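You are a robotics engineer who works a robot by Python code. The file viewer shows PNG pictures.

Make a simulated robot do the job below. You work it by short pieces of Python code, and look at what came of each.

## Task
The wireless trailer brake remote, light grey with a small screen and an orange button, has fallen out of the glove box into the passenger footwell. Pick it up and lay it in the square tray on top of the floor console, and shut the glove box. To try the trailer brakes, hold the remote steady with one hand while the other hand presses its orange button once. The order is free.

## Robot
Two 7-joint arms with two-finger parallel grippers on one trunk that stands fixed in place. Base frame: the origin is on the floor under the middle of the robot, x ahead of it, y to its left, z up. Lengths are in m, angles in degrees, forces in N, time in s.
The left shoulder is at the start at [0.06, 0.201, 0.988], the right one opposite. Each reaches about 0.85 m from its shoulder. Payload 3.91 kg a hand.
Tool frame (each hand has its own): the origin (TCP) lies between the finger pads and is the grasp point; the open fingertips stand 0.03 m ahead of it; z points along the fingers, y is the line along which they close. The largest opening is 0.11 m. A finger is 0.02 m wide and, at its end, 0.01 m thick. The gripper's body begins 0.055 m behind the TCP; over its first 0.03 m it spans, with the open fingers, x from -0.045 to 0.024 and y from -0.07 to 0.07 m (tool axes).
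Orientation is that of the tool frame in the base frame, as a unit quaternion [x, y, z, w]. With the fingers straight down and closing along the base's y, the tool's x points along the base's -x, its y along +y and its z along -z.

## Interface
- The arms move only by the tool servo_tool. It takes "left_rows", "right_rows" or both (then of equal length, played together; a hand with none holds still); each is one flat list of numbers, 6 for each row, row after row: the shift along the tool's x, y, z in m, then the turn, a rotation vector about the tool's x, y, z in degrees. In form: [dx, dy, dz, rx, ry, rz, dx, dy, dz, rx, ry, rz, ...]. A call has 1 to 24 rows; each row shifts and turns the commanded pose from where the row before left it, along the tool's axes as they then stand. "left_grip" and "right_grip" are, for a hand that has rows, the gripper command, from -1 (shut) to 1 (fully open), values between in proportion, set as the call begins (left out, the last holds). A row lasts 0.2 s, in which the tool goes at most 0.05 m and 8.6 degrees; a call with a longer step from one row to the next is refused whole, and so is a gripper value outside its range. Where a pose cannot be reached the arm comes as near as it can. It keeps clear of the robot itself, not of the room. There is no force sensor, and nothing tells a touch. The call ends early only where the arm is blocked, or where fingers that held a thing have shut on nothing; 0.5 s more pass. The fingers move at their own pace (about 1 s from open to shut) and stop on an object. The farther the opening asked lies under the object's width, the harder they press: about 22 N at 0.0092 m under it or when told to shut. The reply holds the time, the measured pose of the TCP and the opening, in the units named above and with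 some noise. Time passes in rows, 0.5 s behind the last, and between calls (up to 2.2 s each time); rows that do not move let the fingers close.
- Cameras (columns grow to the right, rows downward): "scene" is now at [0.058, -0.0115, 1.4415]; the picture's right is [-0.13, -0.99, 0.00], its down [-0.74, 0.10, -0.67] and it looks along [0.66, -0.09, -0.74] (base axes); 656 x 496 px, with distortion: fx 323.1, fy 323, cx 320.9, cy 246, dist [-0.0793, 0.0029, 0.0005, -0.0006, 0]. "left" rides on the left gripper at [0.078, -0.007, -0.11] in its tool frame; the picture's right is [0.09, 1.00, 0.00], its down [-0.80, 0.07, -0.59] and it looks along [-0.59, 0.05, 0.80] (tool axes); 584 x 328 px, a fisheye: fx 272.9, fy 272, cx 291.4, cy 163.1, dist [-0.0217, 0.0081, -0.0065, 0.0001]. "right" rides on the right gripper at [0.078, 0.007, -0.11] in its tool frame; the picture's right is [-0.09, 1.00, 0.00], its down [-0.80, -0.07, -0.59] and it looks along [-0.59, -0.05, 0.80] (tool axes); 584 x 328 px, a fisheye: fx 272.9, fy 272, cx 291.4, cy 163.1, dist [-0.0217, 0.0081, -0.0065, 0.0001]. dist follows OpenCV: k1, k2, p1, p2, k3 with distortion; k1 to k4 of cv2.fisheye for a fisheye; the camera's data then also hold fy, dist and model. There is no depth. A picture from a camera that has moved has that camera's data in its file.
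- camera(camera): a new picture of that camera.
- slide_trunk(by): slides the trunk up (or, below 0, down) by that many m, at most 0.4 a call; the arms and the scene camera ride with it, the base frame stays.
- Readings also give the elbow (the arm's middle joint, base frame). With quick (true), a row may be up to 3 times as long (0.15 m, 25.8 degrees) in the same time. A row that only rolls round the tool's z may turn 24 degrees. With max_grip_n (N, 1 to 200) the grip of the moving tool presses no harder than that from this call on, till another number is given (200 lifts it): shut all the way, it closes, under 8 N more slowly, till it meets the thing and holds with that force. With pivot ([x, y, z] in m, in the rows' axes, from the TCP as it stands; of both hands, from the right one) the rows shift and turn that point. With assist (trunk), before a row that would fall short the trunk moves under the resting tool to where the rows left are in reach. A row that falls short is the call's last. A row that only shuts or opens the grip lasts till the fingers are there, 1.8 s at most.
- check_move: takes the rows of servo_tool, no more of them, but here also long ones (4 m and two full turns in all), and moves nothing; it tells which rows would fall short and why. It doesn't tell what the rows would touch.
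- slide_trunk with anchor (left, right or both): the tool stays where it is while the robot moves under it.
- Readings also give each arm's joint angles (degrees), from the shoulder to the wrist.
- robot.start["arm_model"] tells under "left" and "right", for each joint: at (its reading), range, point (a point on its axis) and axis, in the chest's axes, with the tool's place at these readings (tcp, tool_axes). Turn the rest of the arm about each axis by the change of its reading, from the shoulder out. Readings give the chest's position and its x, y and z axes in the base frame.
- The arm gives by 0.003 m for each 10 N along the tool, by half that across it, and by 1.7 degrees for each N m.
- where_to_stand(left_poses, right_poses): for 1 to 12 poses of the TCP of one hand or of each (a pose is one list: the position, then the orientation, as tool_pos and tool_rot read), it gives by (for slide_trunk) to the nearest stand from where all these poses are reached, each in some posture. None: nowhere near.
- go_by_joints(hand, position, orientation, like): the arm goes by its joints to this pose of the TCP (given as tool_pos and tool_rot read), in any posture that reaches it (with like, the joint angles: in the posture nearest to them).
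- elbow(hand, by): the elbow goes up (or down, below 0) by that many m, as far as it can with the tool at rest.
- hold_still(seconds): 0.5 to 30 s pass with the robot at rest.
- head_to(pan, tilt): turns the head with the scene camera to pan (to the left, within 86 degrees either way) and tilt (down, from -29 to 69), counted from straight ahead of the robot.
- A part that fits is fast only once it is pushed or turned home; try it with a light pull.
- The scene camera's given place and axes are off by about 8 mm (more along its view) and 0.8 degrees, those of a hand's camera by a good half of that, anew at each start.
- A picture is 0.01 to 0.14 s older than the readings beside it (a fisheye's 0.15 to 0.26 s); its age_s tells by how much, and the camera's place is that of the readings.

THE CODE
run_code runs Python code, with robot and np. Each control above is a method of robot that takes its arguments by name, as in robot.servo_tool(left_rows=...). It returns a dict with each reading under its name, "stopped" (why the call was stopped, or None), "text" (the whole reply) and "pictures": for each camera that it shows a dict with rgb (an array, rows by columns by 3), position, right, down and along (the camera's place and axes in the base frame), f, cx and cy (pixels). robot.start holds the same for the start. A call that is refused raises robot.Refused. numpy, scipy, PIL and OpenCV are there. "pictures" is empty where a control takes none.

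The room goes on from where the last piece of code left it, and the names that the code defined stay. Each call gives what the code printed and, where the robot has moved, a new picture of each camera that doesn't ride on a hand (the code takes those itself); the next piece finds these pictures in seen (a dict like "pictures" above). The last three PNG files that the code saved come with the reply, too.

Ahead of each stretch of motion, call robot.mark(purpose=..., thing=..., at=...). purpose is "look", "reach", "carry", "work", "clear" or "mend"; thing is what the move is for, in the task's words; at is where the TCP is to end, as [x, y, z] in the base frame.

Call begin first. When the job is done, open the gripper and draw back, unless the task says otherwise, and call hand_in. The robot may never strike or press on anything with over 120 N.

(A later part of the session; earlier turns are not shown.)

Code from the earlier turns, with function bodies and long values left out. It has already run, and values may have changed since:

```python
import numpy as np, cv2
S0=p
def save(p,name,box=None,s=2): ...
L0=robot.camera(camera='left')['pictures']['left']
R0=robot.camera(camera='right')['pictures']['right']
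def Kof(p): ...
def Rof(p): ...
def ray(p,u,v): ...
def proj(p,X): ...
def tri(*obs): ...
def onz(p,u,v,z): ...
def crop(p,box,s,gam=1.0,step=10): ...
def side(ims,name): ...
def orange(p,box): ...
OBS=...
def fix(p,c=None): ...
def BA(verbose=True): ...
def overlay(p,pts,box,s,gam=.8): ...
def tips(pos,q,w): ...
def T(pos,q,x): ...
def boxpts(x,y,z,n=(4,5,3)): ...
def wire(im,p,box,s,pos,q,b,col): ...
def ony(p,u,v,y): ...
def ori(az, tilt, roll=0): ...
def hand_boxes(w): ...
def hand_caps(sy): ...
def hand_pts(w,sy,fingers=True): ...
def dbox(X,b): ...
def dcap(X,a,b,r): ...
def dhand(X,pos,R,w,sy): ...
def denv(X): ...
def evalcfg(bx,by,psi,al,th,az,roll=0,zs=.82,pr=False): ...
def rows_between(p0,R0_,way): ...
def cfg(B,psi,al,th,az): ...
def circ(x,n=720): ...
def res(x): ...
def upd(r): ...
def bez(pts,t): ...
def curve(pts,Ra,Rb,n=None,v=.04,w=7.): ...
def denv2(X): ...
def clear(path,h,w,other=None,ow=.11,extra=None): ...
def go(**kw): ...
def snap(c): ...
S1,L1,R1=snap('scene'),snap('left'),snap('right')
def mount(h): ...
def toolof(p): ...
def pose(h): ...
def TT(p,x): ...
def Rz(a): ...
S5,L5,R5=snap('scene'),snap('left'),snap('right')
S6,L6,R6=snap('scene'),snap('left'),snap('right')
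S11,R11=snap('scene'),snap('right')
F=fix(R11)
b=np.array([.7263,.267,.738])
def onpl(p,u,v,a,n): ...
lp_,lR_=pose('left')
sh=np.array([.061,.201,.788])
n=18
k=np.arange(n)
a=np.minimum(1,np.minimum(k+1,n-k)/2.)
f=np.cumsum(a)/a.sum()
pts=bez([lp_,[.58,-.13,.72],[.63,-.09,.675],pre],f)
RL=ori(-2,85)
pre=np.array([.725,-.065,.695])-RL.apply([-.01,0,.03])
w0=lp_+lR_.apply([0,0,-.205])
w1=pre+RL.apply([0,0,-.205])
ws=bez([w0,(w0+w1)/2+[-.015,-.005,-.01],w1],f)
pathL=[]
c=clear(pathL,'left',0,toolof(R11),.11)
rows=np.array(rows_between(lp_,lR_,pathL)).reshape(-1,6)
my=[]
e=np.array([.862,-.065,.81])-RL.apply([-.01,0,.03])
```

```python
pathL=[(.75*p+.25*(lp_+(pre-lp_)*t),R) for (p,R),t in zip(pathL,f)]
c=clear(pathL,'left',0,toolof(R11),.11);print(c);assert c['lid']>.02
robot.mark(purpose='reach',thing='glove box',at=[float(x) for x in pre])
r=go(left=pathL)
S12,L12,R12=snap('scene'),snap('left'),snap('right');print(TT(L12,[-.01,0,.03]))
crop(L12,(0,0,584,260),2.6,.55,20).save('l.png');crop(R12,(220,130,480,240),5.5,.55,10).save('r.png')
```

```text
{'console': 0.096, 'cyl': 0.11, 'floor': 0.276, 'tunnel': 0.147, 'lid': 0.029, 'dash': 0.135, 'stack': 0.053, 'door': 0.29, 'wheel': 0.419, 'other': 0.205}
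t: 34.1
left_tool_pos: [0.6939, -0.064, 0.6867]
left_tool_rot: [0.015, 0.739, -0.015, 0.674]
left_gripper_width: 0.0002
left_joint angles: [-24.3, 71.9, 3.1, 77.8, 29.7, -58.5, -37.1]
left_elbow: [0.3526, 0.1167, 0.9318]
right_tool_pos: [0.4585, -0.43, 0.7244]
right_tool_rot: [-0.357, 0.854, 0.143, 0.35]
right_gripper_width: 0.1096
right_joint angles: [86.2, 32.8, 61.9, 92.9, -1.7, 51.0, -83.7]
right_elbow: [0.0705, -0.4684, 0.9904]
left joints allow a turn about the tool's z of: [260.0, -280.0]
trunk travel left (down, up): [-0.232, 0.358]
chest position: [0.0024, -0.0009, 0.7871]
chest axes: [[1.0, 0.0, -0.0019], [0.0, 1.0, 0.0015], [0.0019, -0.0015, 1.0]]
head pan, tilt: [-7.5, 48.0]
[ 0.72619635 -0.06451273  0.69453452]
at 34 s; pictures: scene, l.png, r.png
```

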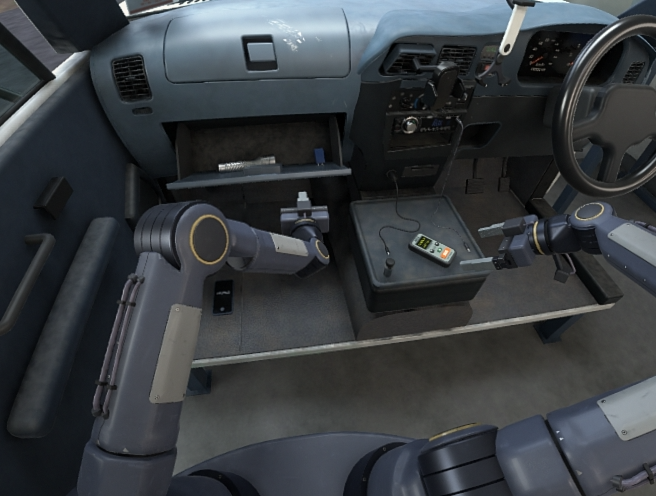

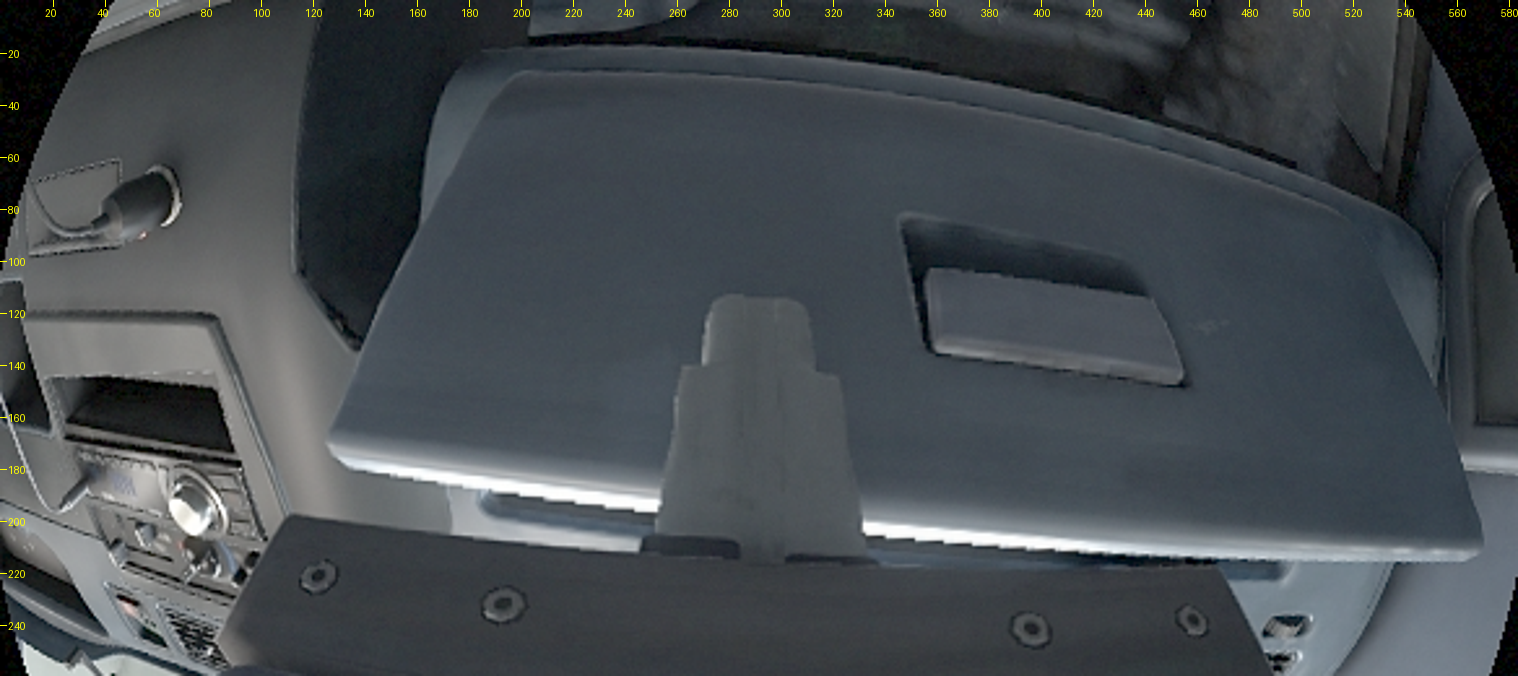

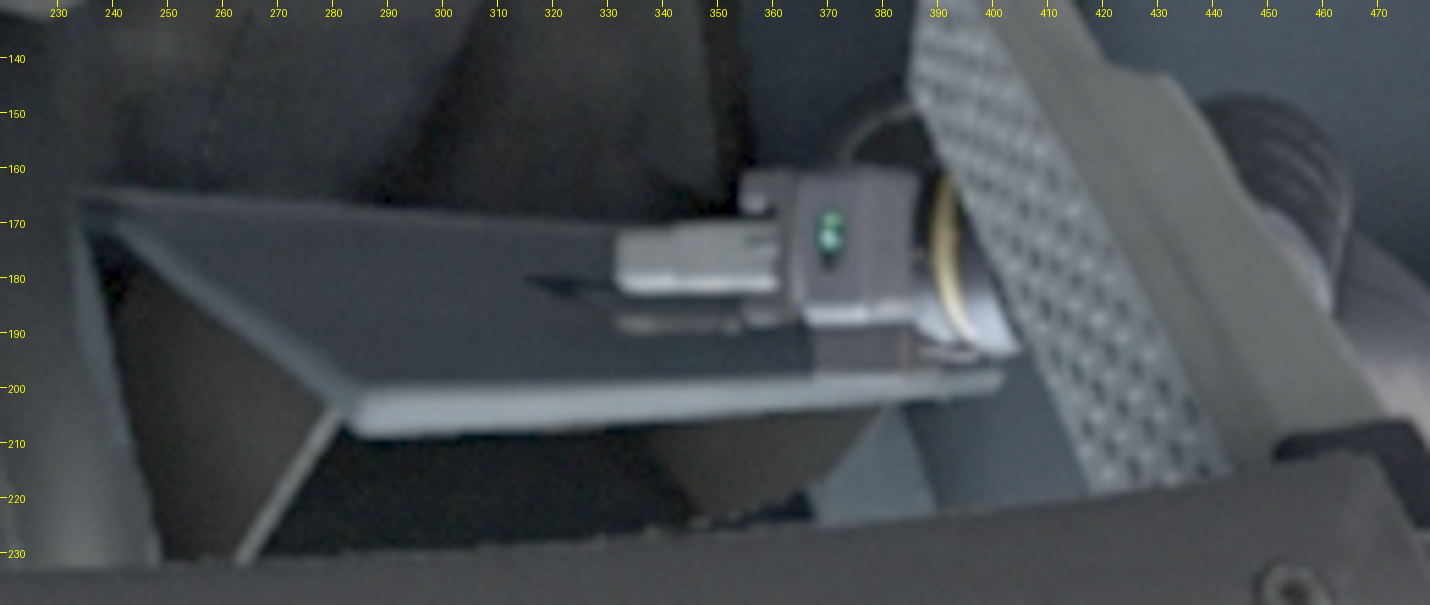

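```python
FL=fix(L12)
print('bottom',ony(FL,198,27,-.194),ony(FL,519,84,.267),'top',ony(FL,126,172,-.194),ony(FL,570,210,.267))
print(tri((FL,198,27),(fix(R5),97,149),(fix(R12),238.5,167.5)))
print('recess',tri((FL,346,82),(fix(R11),316,180.5)),'handle',tri((FL,358,134),(fix(R11),332,188)))
OBS['openL']=[(S12,161.5,122.3),(R0,525,250.5)]
print(tri((fix(S12),161.5,122.3),(fix(R0),525,250.5)),ony(fix(S12),161.5,122.3,.262),ony(fix(S12),345.5,112.2,-.19))
print('frame right',[ony(fix(R5),u,v,-.19) for u,v in[(93.5,160),(95.5,190),(99,220),(103.5,248)]],[ony(fix(R12),u,v,-.19) for u,v in[(235.5,173),(240.5,200),(248.5,231)]])
print('frame left',[ony(fix(R12),u,v,.262) for u,v in[(366,219),(369,225)]],[ony(fix(S12),u,v,.262) for u,v in[(174.5,148)]])
crop(S12,(150,100,370,230),6.5,.6,10).save('s.png')
crop(R5,(60,125,160,300),6,.5,10).save('a.png')
```

```text
bottom [ 0.9244 -0.194   0.6373] [0.8978 0.267  0.6386] top [ 0.7359 -0.194   0.7363] [0.7211 0.267  0.7351]
(array([ 0.9114, -0.1876,  0.6442]), [0.0077, 0.004, 0.0046])
recess (array([ 0.8251, -0.0159,  0.6798]), [0.0043, 0.0043]) handle (array([ 0.7775, -0.0099,  0.7064]), [0.0003, 0.0003])
(array([0.8455, 0.2656, 0.8528]), [0.0006, 0.0006]) [0.8354 0.262  0.8569] [ 0.8253 -0.19    0.8541]
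frame right [array([ 0.9283, -0.19  ,  0.6649]), array([ 0.9072, -0.19  ,  0.7183]), array([ 0.8881, -0.19  ,  0.7672]), array([ 0.8726, -0.19  ,  0.8106])] [array([ 0.9169, -0.19  ,  0.6606]), array([ 0.898 , -0.19  ,  0.7254]), array([ 0.8702, -0.19  ,  0.7955])]
frame left [array([0.8613, 0.262 , 0.8058]), array([0.8505, 0.262 , 0.8264])] [array([0.8621, 0.262 , 0.7688])]
at 34 s; pictures: s.png, a.png
```

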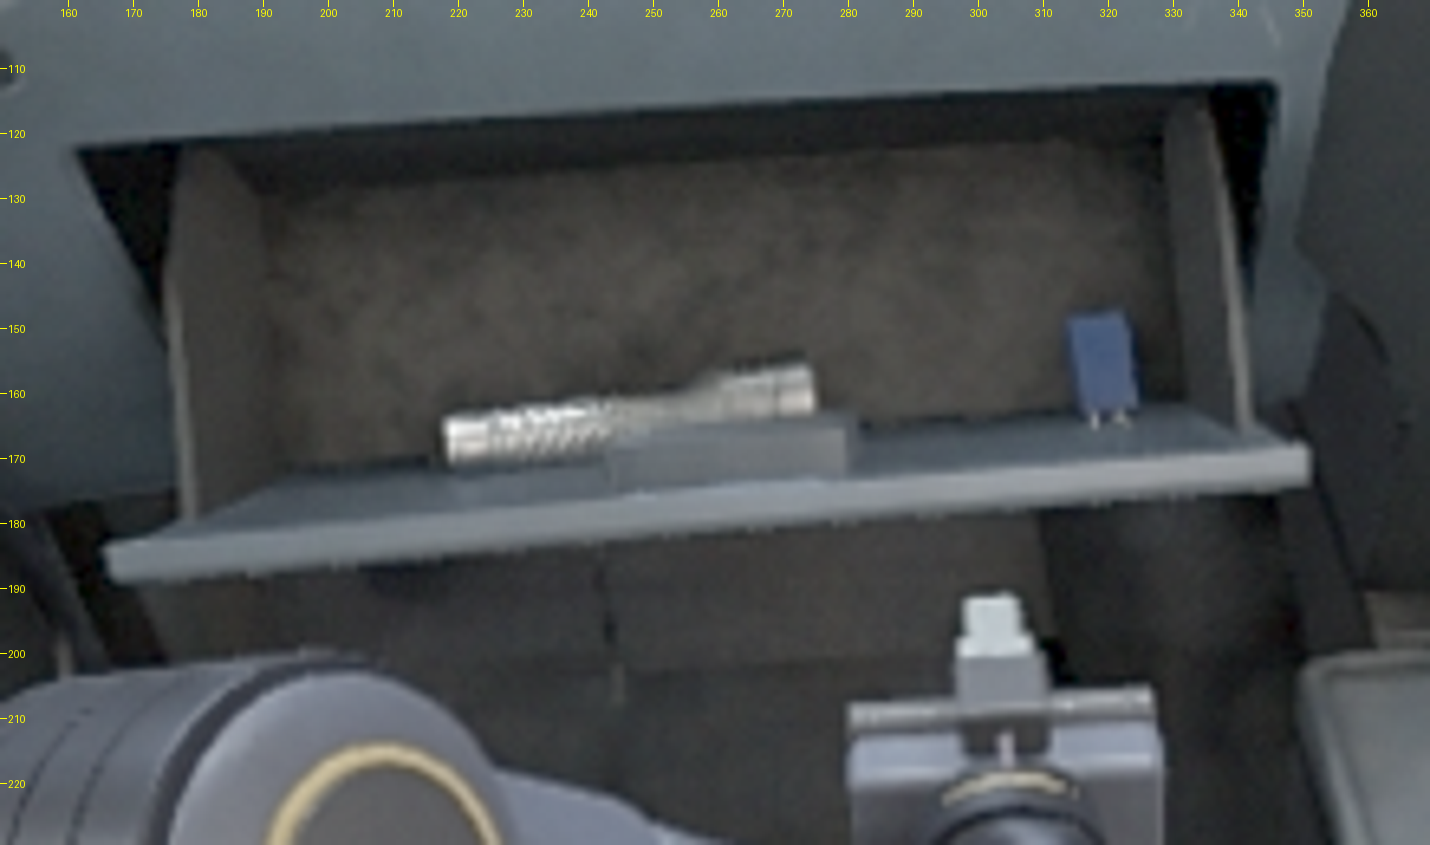

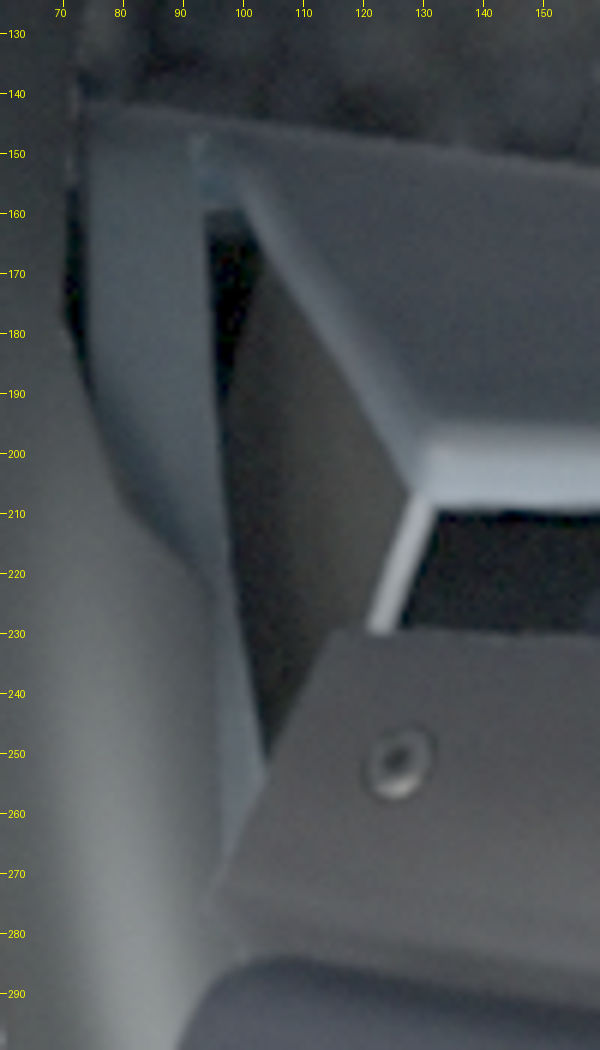

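```python
H=np.array([.92,.645]);C=np.array([.7645,.7163]);rel=C-H;rad=np.linalg.norm(rel);a0=np.degrees(np.arctan2(-rel[0],rel[1]))
def arc(d,R):
    a=np.radians(a0-d);return np.array([H[0]-rad*np.sin(a),-.063,H[1]+rad*np.cos(a)])-R.apply([-.01,0,.03])
path=[(np.array([.741,-.064,.699])-RL.apply([-.01,0,.03]),RL),(np.array([.757,-.063,.708])-RL.apply([-.01,0,.03]),RL)]+[(arc(d,RL),RL) for d in(1,5.5,10.5,15.5,20.5,25.5,30,33.5,35.5)]
t=robot.check_move(left_rows=rows_between(*pose('left'),path+[(arc(47,RL),RL)]))['text'];print(t);assert 'every row' in t
robot.mark(purpose='work',thing='glove box',at=[float(x) for x in arc(41,RL)])
r=go(left=path)
S13,L13,R13=snap('scene'),snap('left'),snap('right');print(TT(L13,[-.01,0,.03]),toolof(L13)[0]-path[-1][0])
crop(L13,(0,0,584,260),2.6,.6,20).save('l.png');crop(R13,(220,140,420,240),7,.55,10).save('r.png');crop(S13,(140,95,370,200),6.5,.6,10).save('s.png')
```

```text
every row is in reach
t: 36.7
left_tool_pos: [0.8032, -0.0628, 0.7859]
left_tool_rot: [0.012, 0.736, -0.011, 0.677]
left_gripper_width: 0.0002
left_joint angles: [-23.8, 74.3, 2.2, 47.2, 44.9, -35.7, -59.0]
left_elbow: [0.3578, 0.1102, 0.9199]
right_tool_pos: [0.4586, -0.43, 0.7242]
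right_tool_rot: [-0.357, 0.854, 0.143, 0.35]
right_gripper_width: 0.1096
right_joint angles: [86.2, 32.8, 61.9, 92.9, -1.7, 51.0, -83.7]
right_elbow: [0.0705, -0.4684, 0.9904]
left joints allow a turn about the tool's z of: [360.0, -310.0]
trunk travel left (down, up): [-0.232, 0.358]
chest position: [0.0025, -0.001, 0.7871]
chest axes: [[1.0, 0.0, -0.002], [0.0, 1.0, 0.0016], [0.002, -0.0016, 1.0]]
head pan, tilt: [-7.5, 48.0]
[ 0.83388071 -0.06472711  0.79360576] [-0.00089892 -0.00180167  0.00012722]
at 37 s; pictures: scene, l.png, r.png, s.png
```

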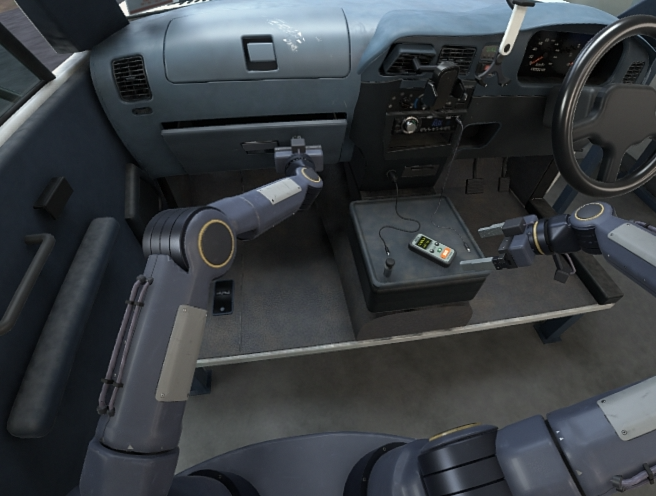

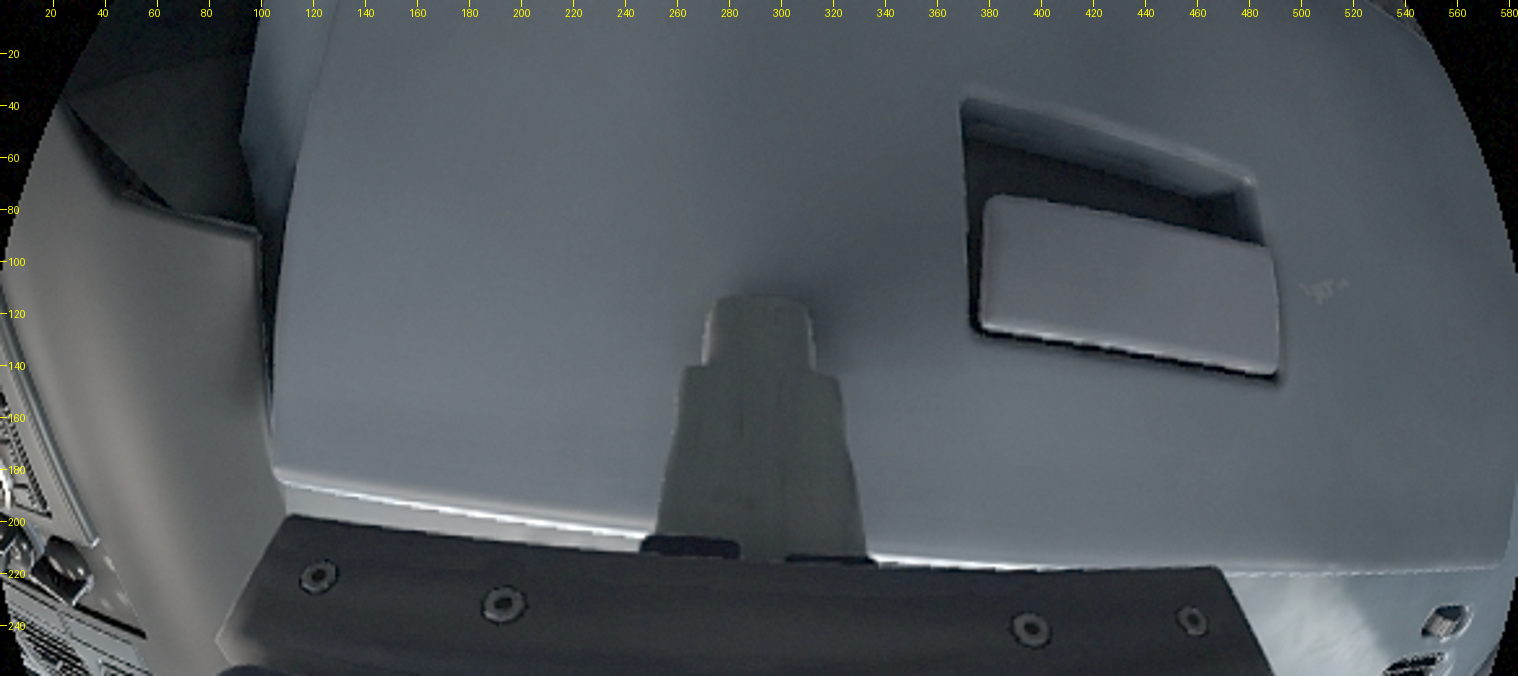

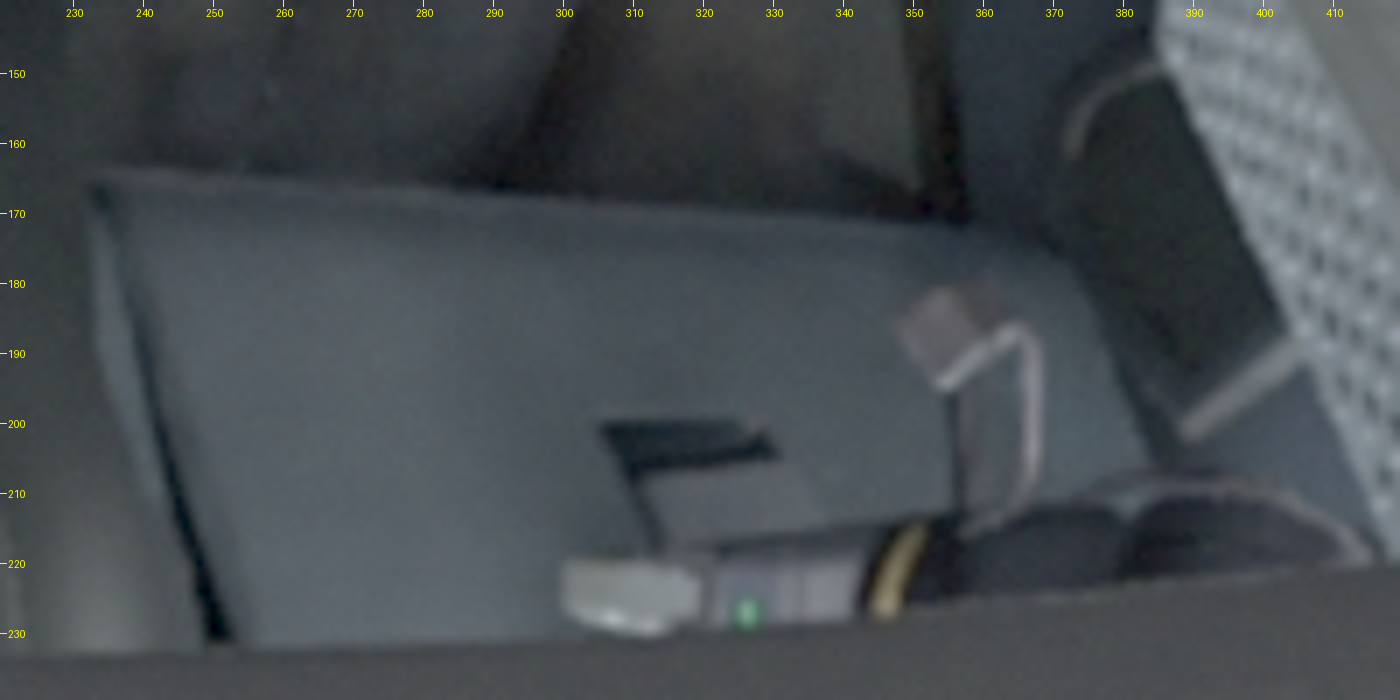

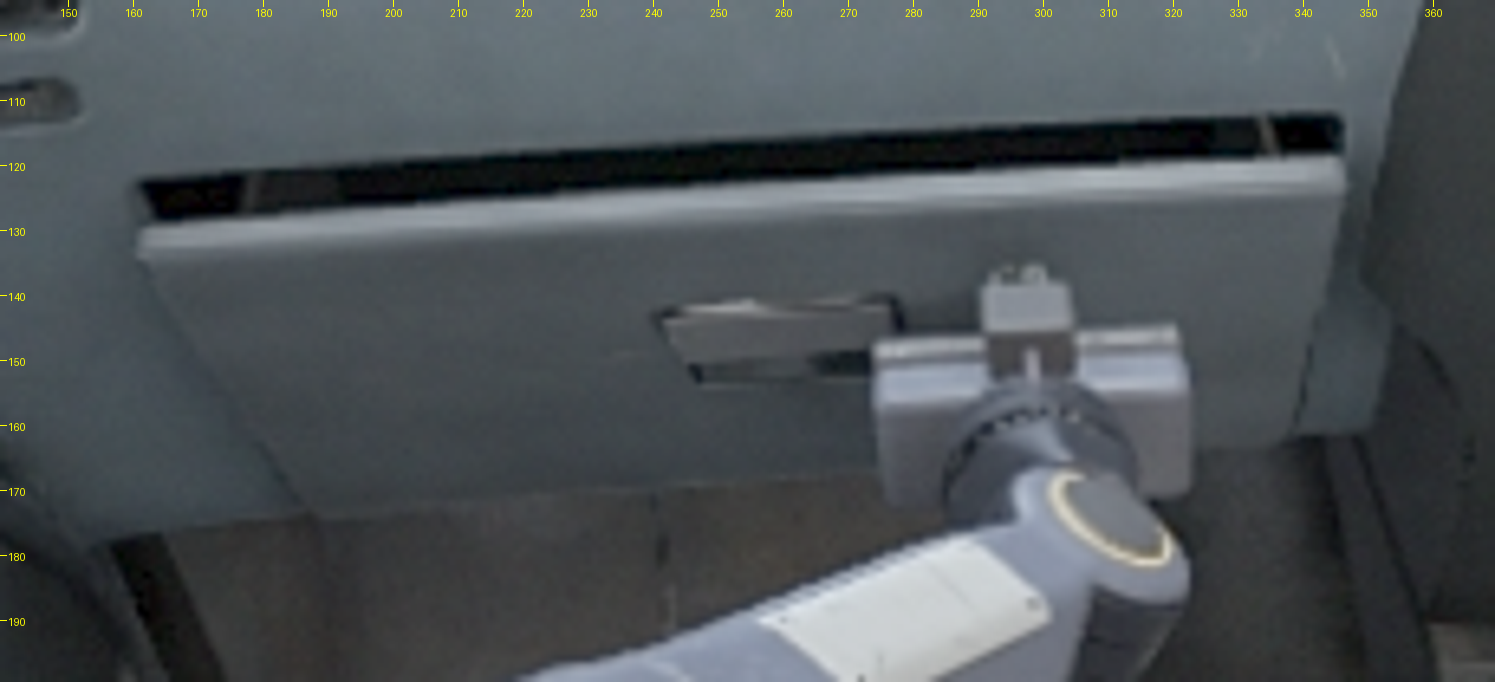

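```python
print(tri((fix(S13),346.5,123.5),(fix(L13),105,183)),tri((fix(S13),160.5,134),(fix(L13),578,217)))
p0,Ra=pose('left');off=p0-arc(35.5,RL)
path=[(arc(d,RL)+off,Ra) for d in(37.5,39.5,41,42.3,43.3)]
robot.mark(purpose='work',thing='glove box',at=[float(x) for x in path[-1][0]])
r=go(left=path)
S14,L14,R14=snap('scene'),snap('left'),snap('right');print(r['stopped'],TT(L14,[-.01,0,.03]),toolof(L14)[0]-path[-1][0])
crop(L14,(0,0,584,260),2.6,.6,20).save('l.png');crop(R14,(220,140,420,240),7,.55,10).save('r.png');crop(S14,(140,95,370,200),6.5,.6,10).save('s.png')
```

```text
(array([ 0.8168, -0.1937,  0.8268]), [0.0013, 0.0013]) (array([0.8118, 0.2675, 0.8357]), [0.0032, 0.0032])
t: 38.0
left_tool_pos: [0.8218, -0.061, 0.794]
left_tool_rot: [0.011, 0.736, -0.011, 0.677]
left_gripper_width: 0.0002
left_joint angles: [-23.3, 77.4, 2.5, 38.8, 50.2, -31.8, -66.0]
left_elbow: [0.3614, 0.1022, 0.9013]
right_tool_pos: [0.457, -0.4292, 0.7242]
right_tool_rot: [-0.357, 0.854, 0.143, 0.35]
right_gripper_width: 0.1096
right_joint angles: [86.2, 32.8, 61.8, 92.8, -1.7, 51.0, -83.7]
right_elbow: [0.0705, -0.4684, 0.9904]
left joints allow a turn about the tool's z of: [110.0, -300.0]
trunk travel left (down, up): [-0.232, 0.358]
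chest position: [0.0002, -0.0012, 0.7869]
chest axes: [[1.0, 0.0002, -0.001], [-0.0002, 1.0, 0.0014], [0.001, -0.0014, 1.0]]
head pan, tilt: [-7.5, 48.0]
None [ 0.8512324  -0.06271782  0.80329999] [-0.00357453  0.00198689 -0.00047656]
at 38 s; pictures: scene, l.png, r.png, s.png
```

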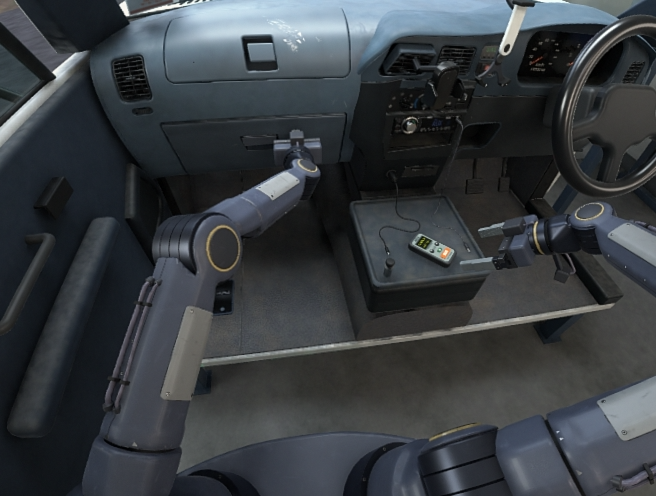

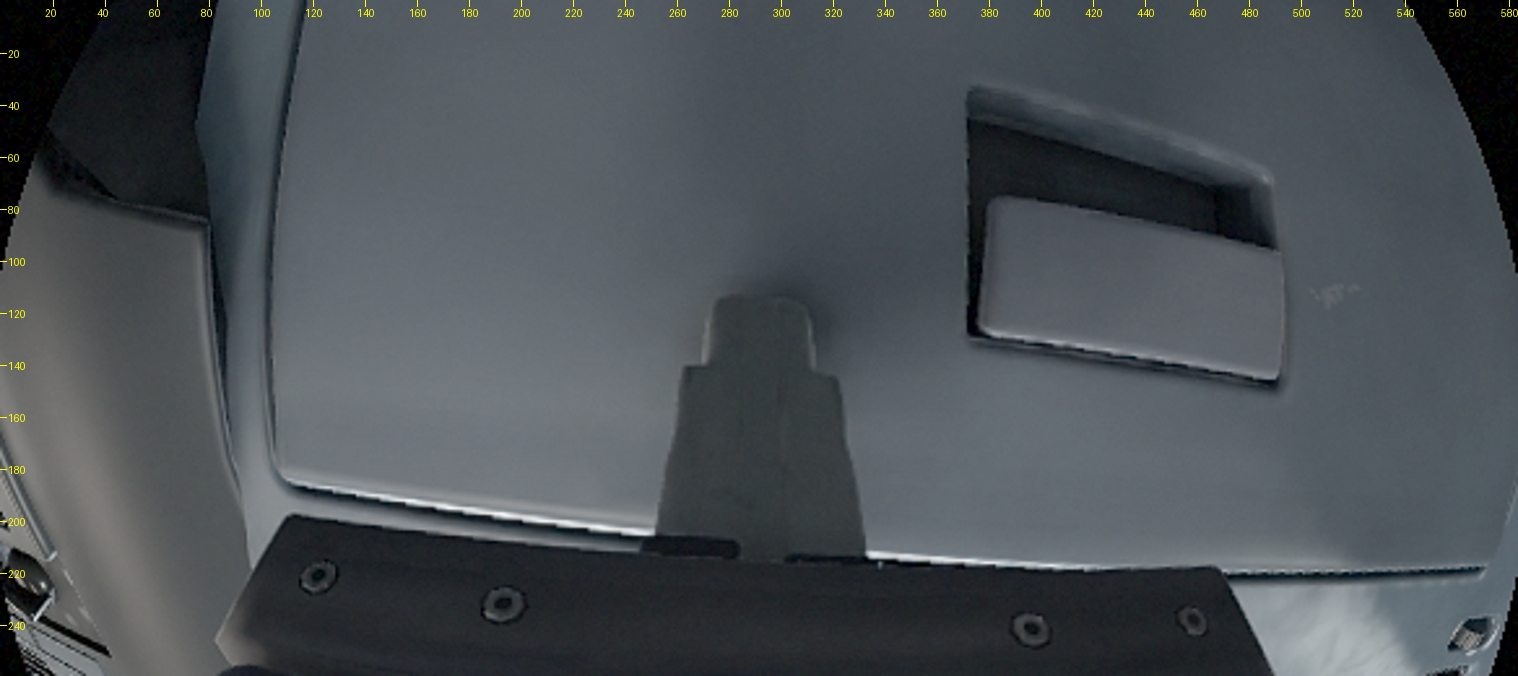

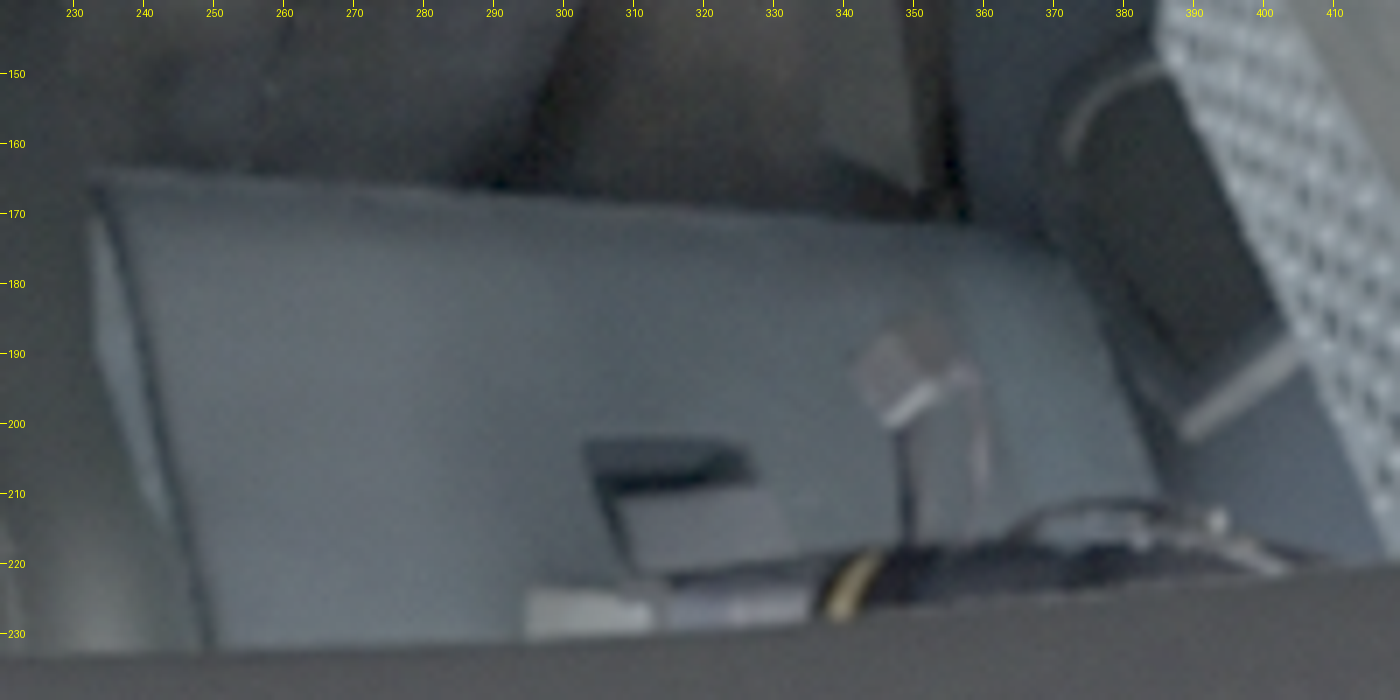

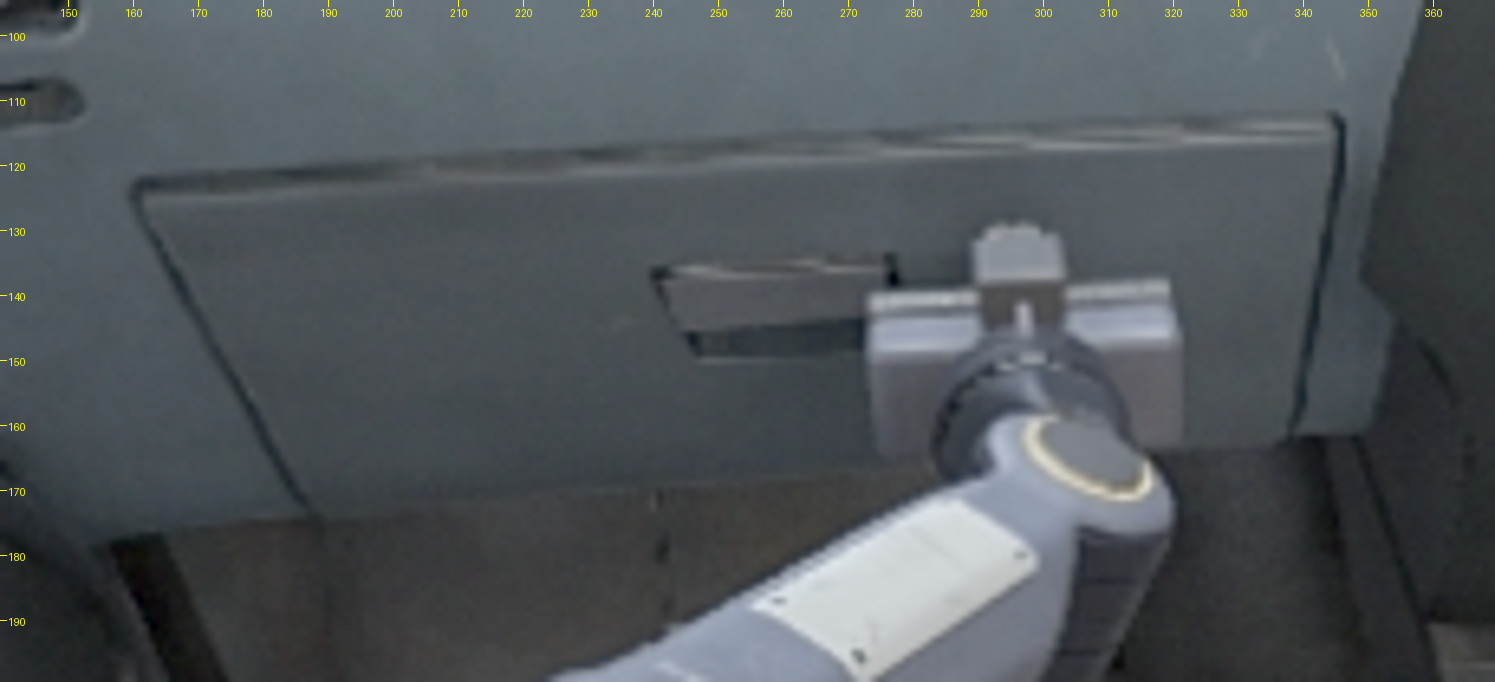

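```python
p0,Ra=pose('left');nrm=np.array([.93,0,.37])
path=[(p0+nrm*d,Ra) for d in(.003,.006)]
robot.mark(purpose='work',thing='glove box',at=[float(x) for x in path[-1][0]])
r=go(left=path)
S15,L15,R15=snap('scene'),snap('left'),snap('right');print(r['stopped'],TT(L15,[-.01,0,.03]),TT(L15,[-.01,0,.03])-TT(L14,[-.01,0,.03]))
side([crop(L14,(60,100,180,220),6,.7,20),crop(L15,(60,100,180,220),6,.7,20)],'l.png');crop(S15,(140,95,370,200),6.5,.6,10).save('s.png')
```

```text
t: 38.6
left_tool_pos: [0.8219, -0.0611, 0.7941]
left_tool_rot: [0.008, 0.737, -0.009, 0.675]
left_gripper_width: 0.0002
left_joint angles: [-23.3, 77.8, 2.6, 38.0, 51.1, -31.8, -66.9]
left_elbow: [0.3623, 0.1026, 0.8986]
right_tool_pos: [0.457, -0.4292, 0.7243]
right_tool_rot: [-0.357, 0.854, 0.144, 0.35]
right_gripper_width: 0.1096
right_joint angles: [86.0, 32.9, 61.7, 92.7, -1.8, 51.0, -83.6]
right_elbow: [0.074, -0.4707, 0.9908]
left joints allow a turn about the tool's z of: [110.0, -300.0]
trunk travel left (down, up): [-0.232, 0.358]
chest position: [-0.0009, -0.0009, 0.7871]
chest axes: [[1.0, 0.0004, 0.0], [-0.0004, 1.0, 0.0011], [0.0, -0.0011, 1.0]]
head pan, tilt: [-7.5, 48.0]
None [ 0.85028838 -0.06268676  0.80298989] [-9.44017475e-04  3.10589669e-05 -3.10096465e-04]
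at 39 s; pictures: scene, l.png, s.png
```

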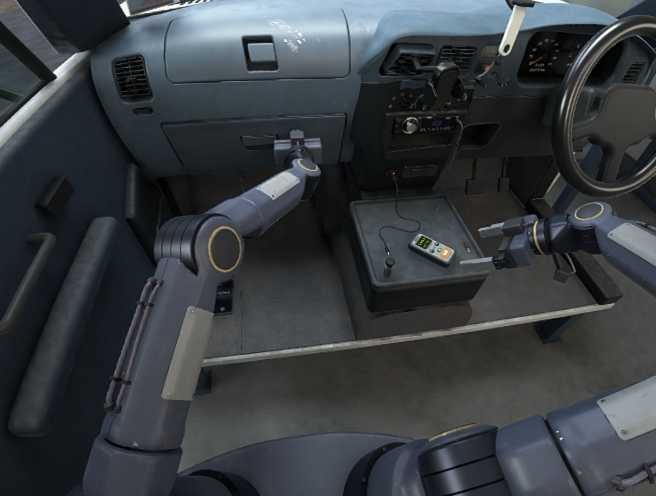

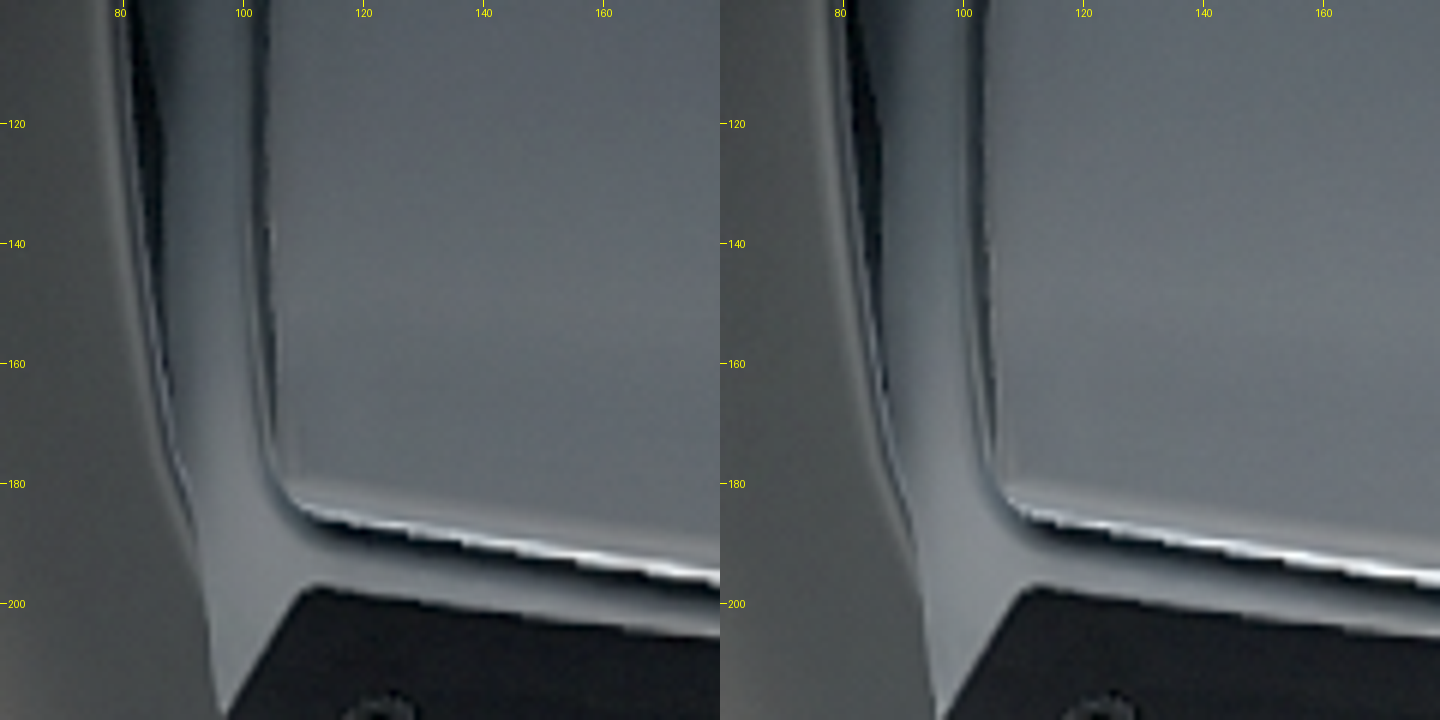

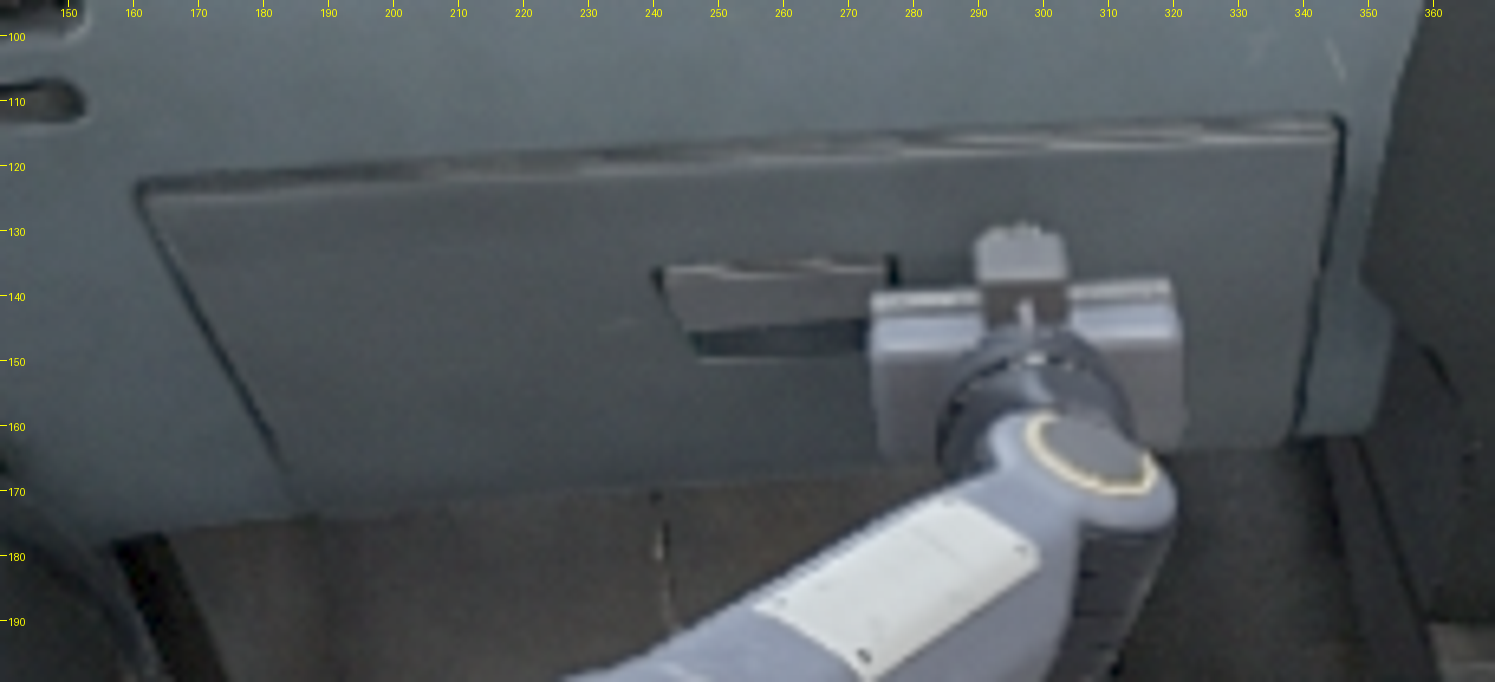

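```python
p0,Ra=pose('left');pe=p0+[-.15,-.01,-.02]
robot.mark(purpose='clear',thing='glove box',at=[float(x) for x in pe])
r=go(left=[(p0+[-.012,0,-.004],Ra),(p0+[-.035,0,-.011],Ra)])
S16,L16=snap('scene'),snap('left')
dark=lambda p:int((p['rgb'][110:132,170:340].mean(2)<18).sum())
print(dark(S13),dark(S15),dark(S16))
if dark(S16)<dark(S15)+60:
    p0,Ra=pose('left');r=go(left=curve([p0,pe],Ra,Ra,n=6),left_grip=1)
S17,L17,R17=snap('scene'),snap('left'),snap('right')
crop(L17,(0,0,584,260),2.6,.6,20).save('l.png');crop(R17,(0,0,584,260),2.6,.6,20).save('r.png');crop(S17,(140,95,370,200),6.5,.6,10).save('s.png')
```

```text
t: 39.4
left_tool_pos: [0.7958, -0.0617, 0.7856]
left_tool_rot: [0.012, 0.735, -0.012, 0.678]
left_gripper_width: 0.0002
left_joint angles: [-24.1, 72.7, 1.8, 50.7, 43.4, -37.1, -56.6]
left_elbow: [0.3569, 0.1132, 0.9265]
right_tool_pos: [0.4569, -0.4298, 0.7227]
right_tool_rot: [-0.356, 0.855, 0.144, 0.349]
right_gripper_width: 0.1096
right_joint angles: [86.4, 32.8, 61.9, 93.0, -1.6, 50.9, -83.8]
right_elbow: [0.0727, -0.4687, 0.9926]
left joints allow a turn about the tool's z of: [360.0, -310.0]
trunk travel left (down, up): [-0.232, 0.358]
chest position: [0.0028, -0.0013, 0.7877]
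chest axes: [[1.0, -0.0001, -0.0021], [0.0001, 1.0, 0.0016], [0.0021, -0.0016, 1.0]]
head pan, tilt: [-7.5, 48.0]
1054 0 0
t: 41.1
left_tool_pos: [0.6695, -0.072, 0.7768]
left_tool_rot: [0.014, 0.737, -0.011, 0.675]
left_gripper_width: 0.1099
left_joint angles: [-30.0, 60.2, 2.8, 84.0, 38.6, -56.3, -43.8]
left_elbow: [0.3143, 0.1233, 0.9951]
right_tool_pos: [0.4573, -0.4298, 0.7227]
right_tool_rot: [-0.357, 0.854, 0.144, 0.349]
right_gripper_width: 0.1096
right_joint angles: [86.2, 32.8, 61.8, 92.8, -1.7, 51.0, -83.7]
right_elbow: [0.0719, -0.473, 0.9917]
left joints allow a turn about the tool's z of: [230.0, -290.0]
trunk travel left (down, up): [-0.232, 0.358]
chest position: [0.0024, -0.0012, 0.7877]
chest axes: [[1.0, 0.0, -0.0018], [0.0, 1.0, 0.0016], [0.0018, -0.0016, 1.0]]
head pan, tilt: [-7.5, 48.0]
at 41 s; pictures: scene, l.png, r.png, s.png
```

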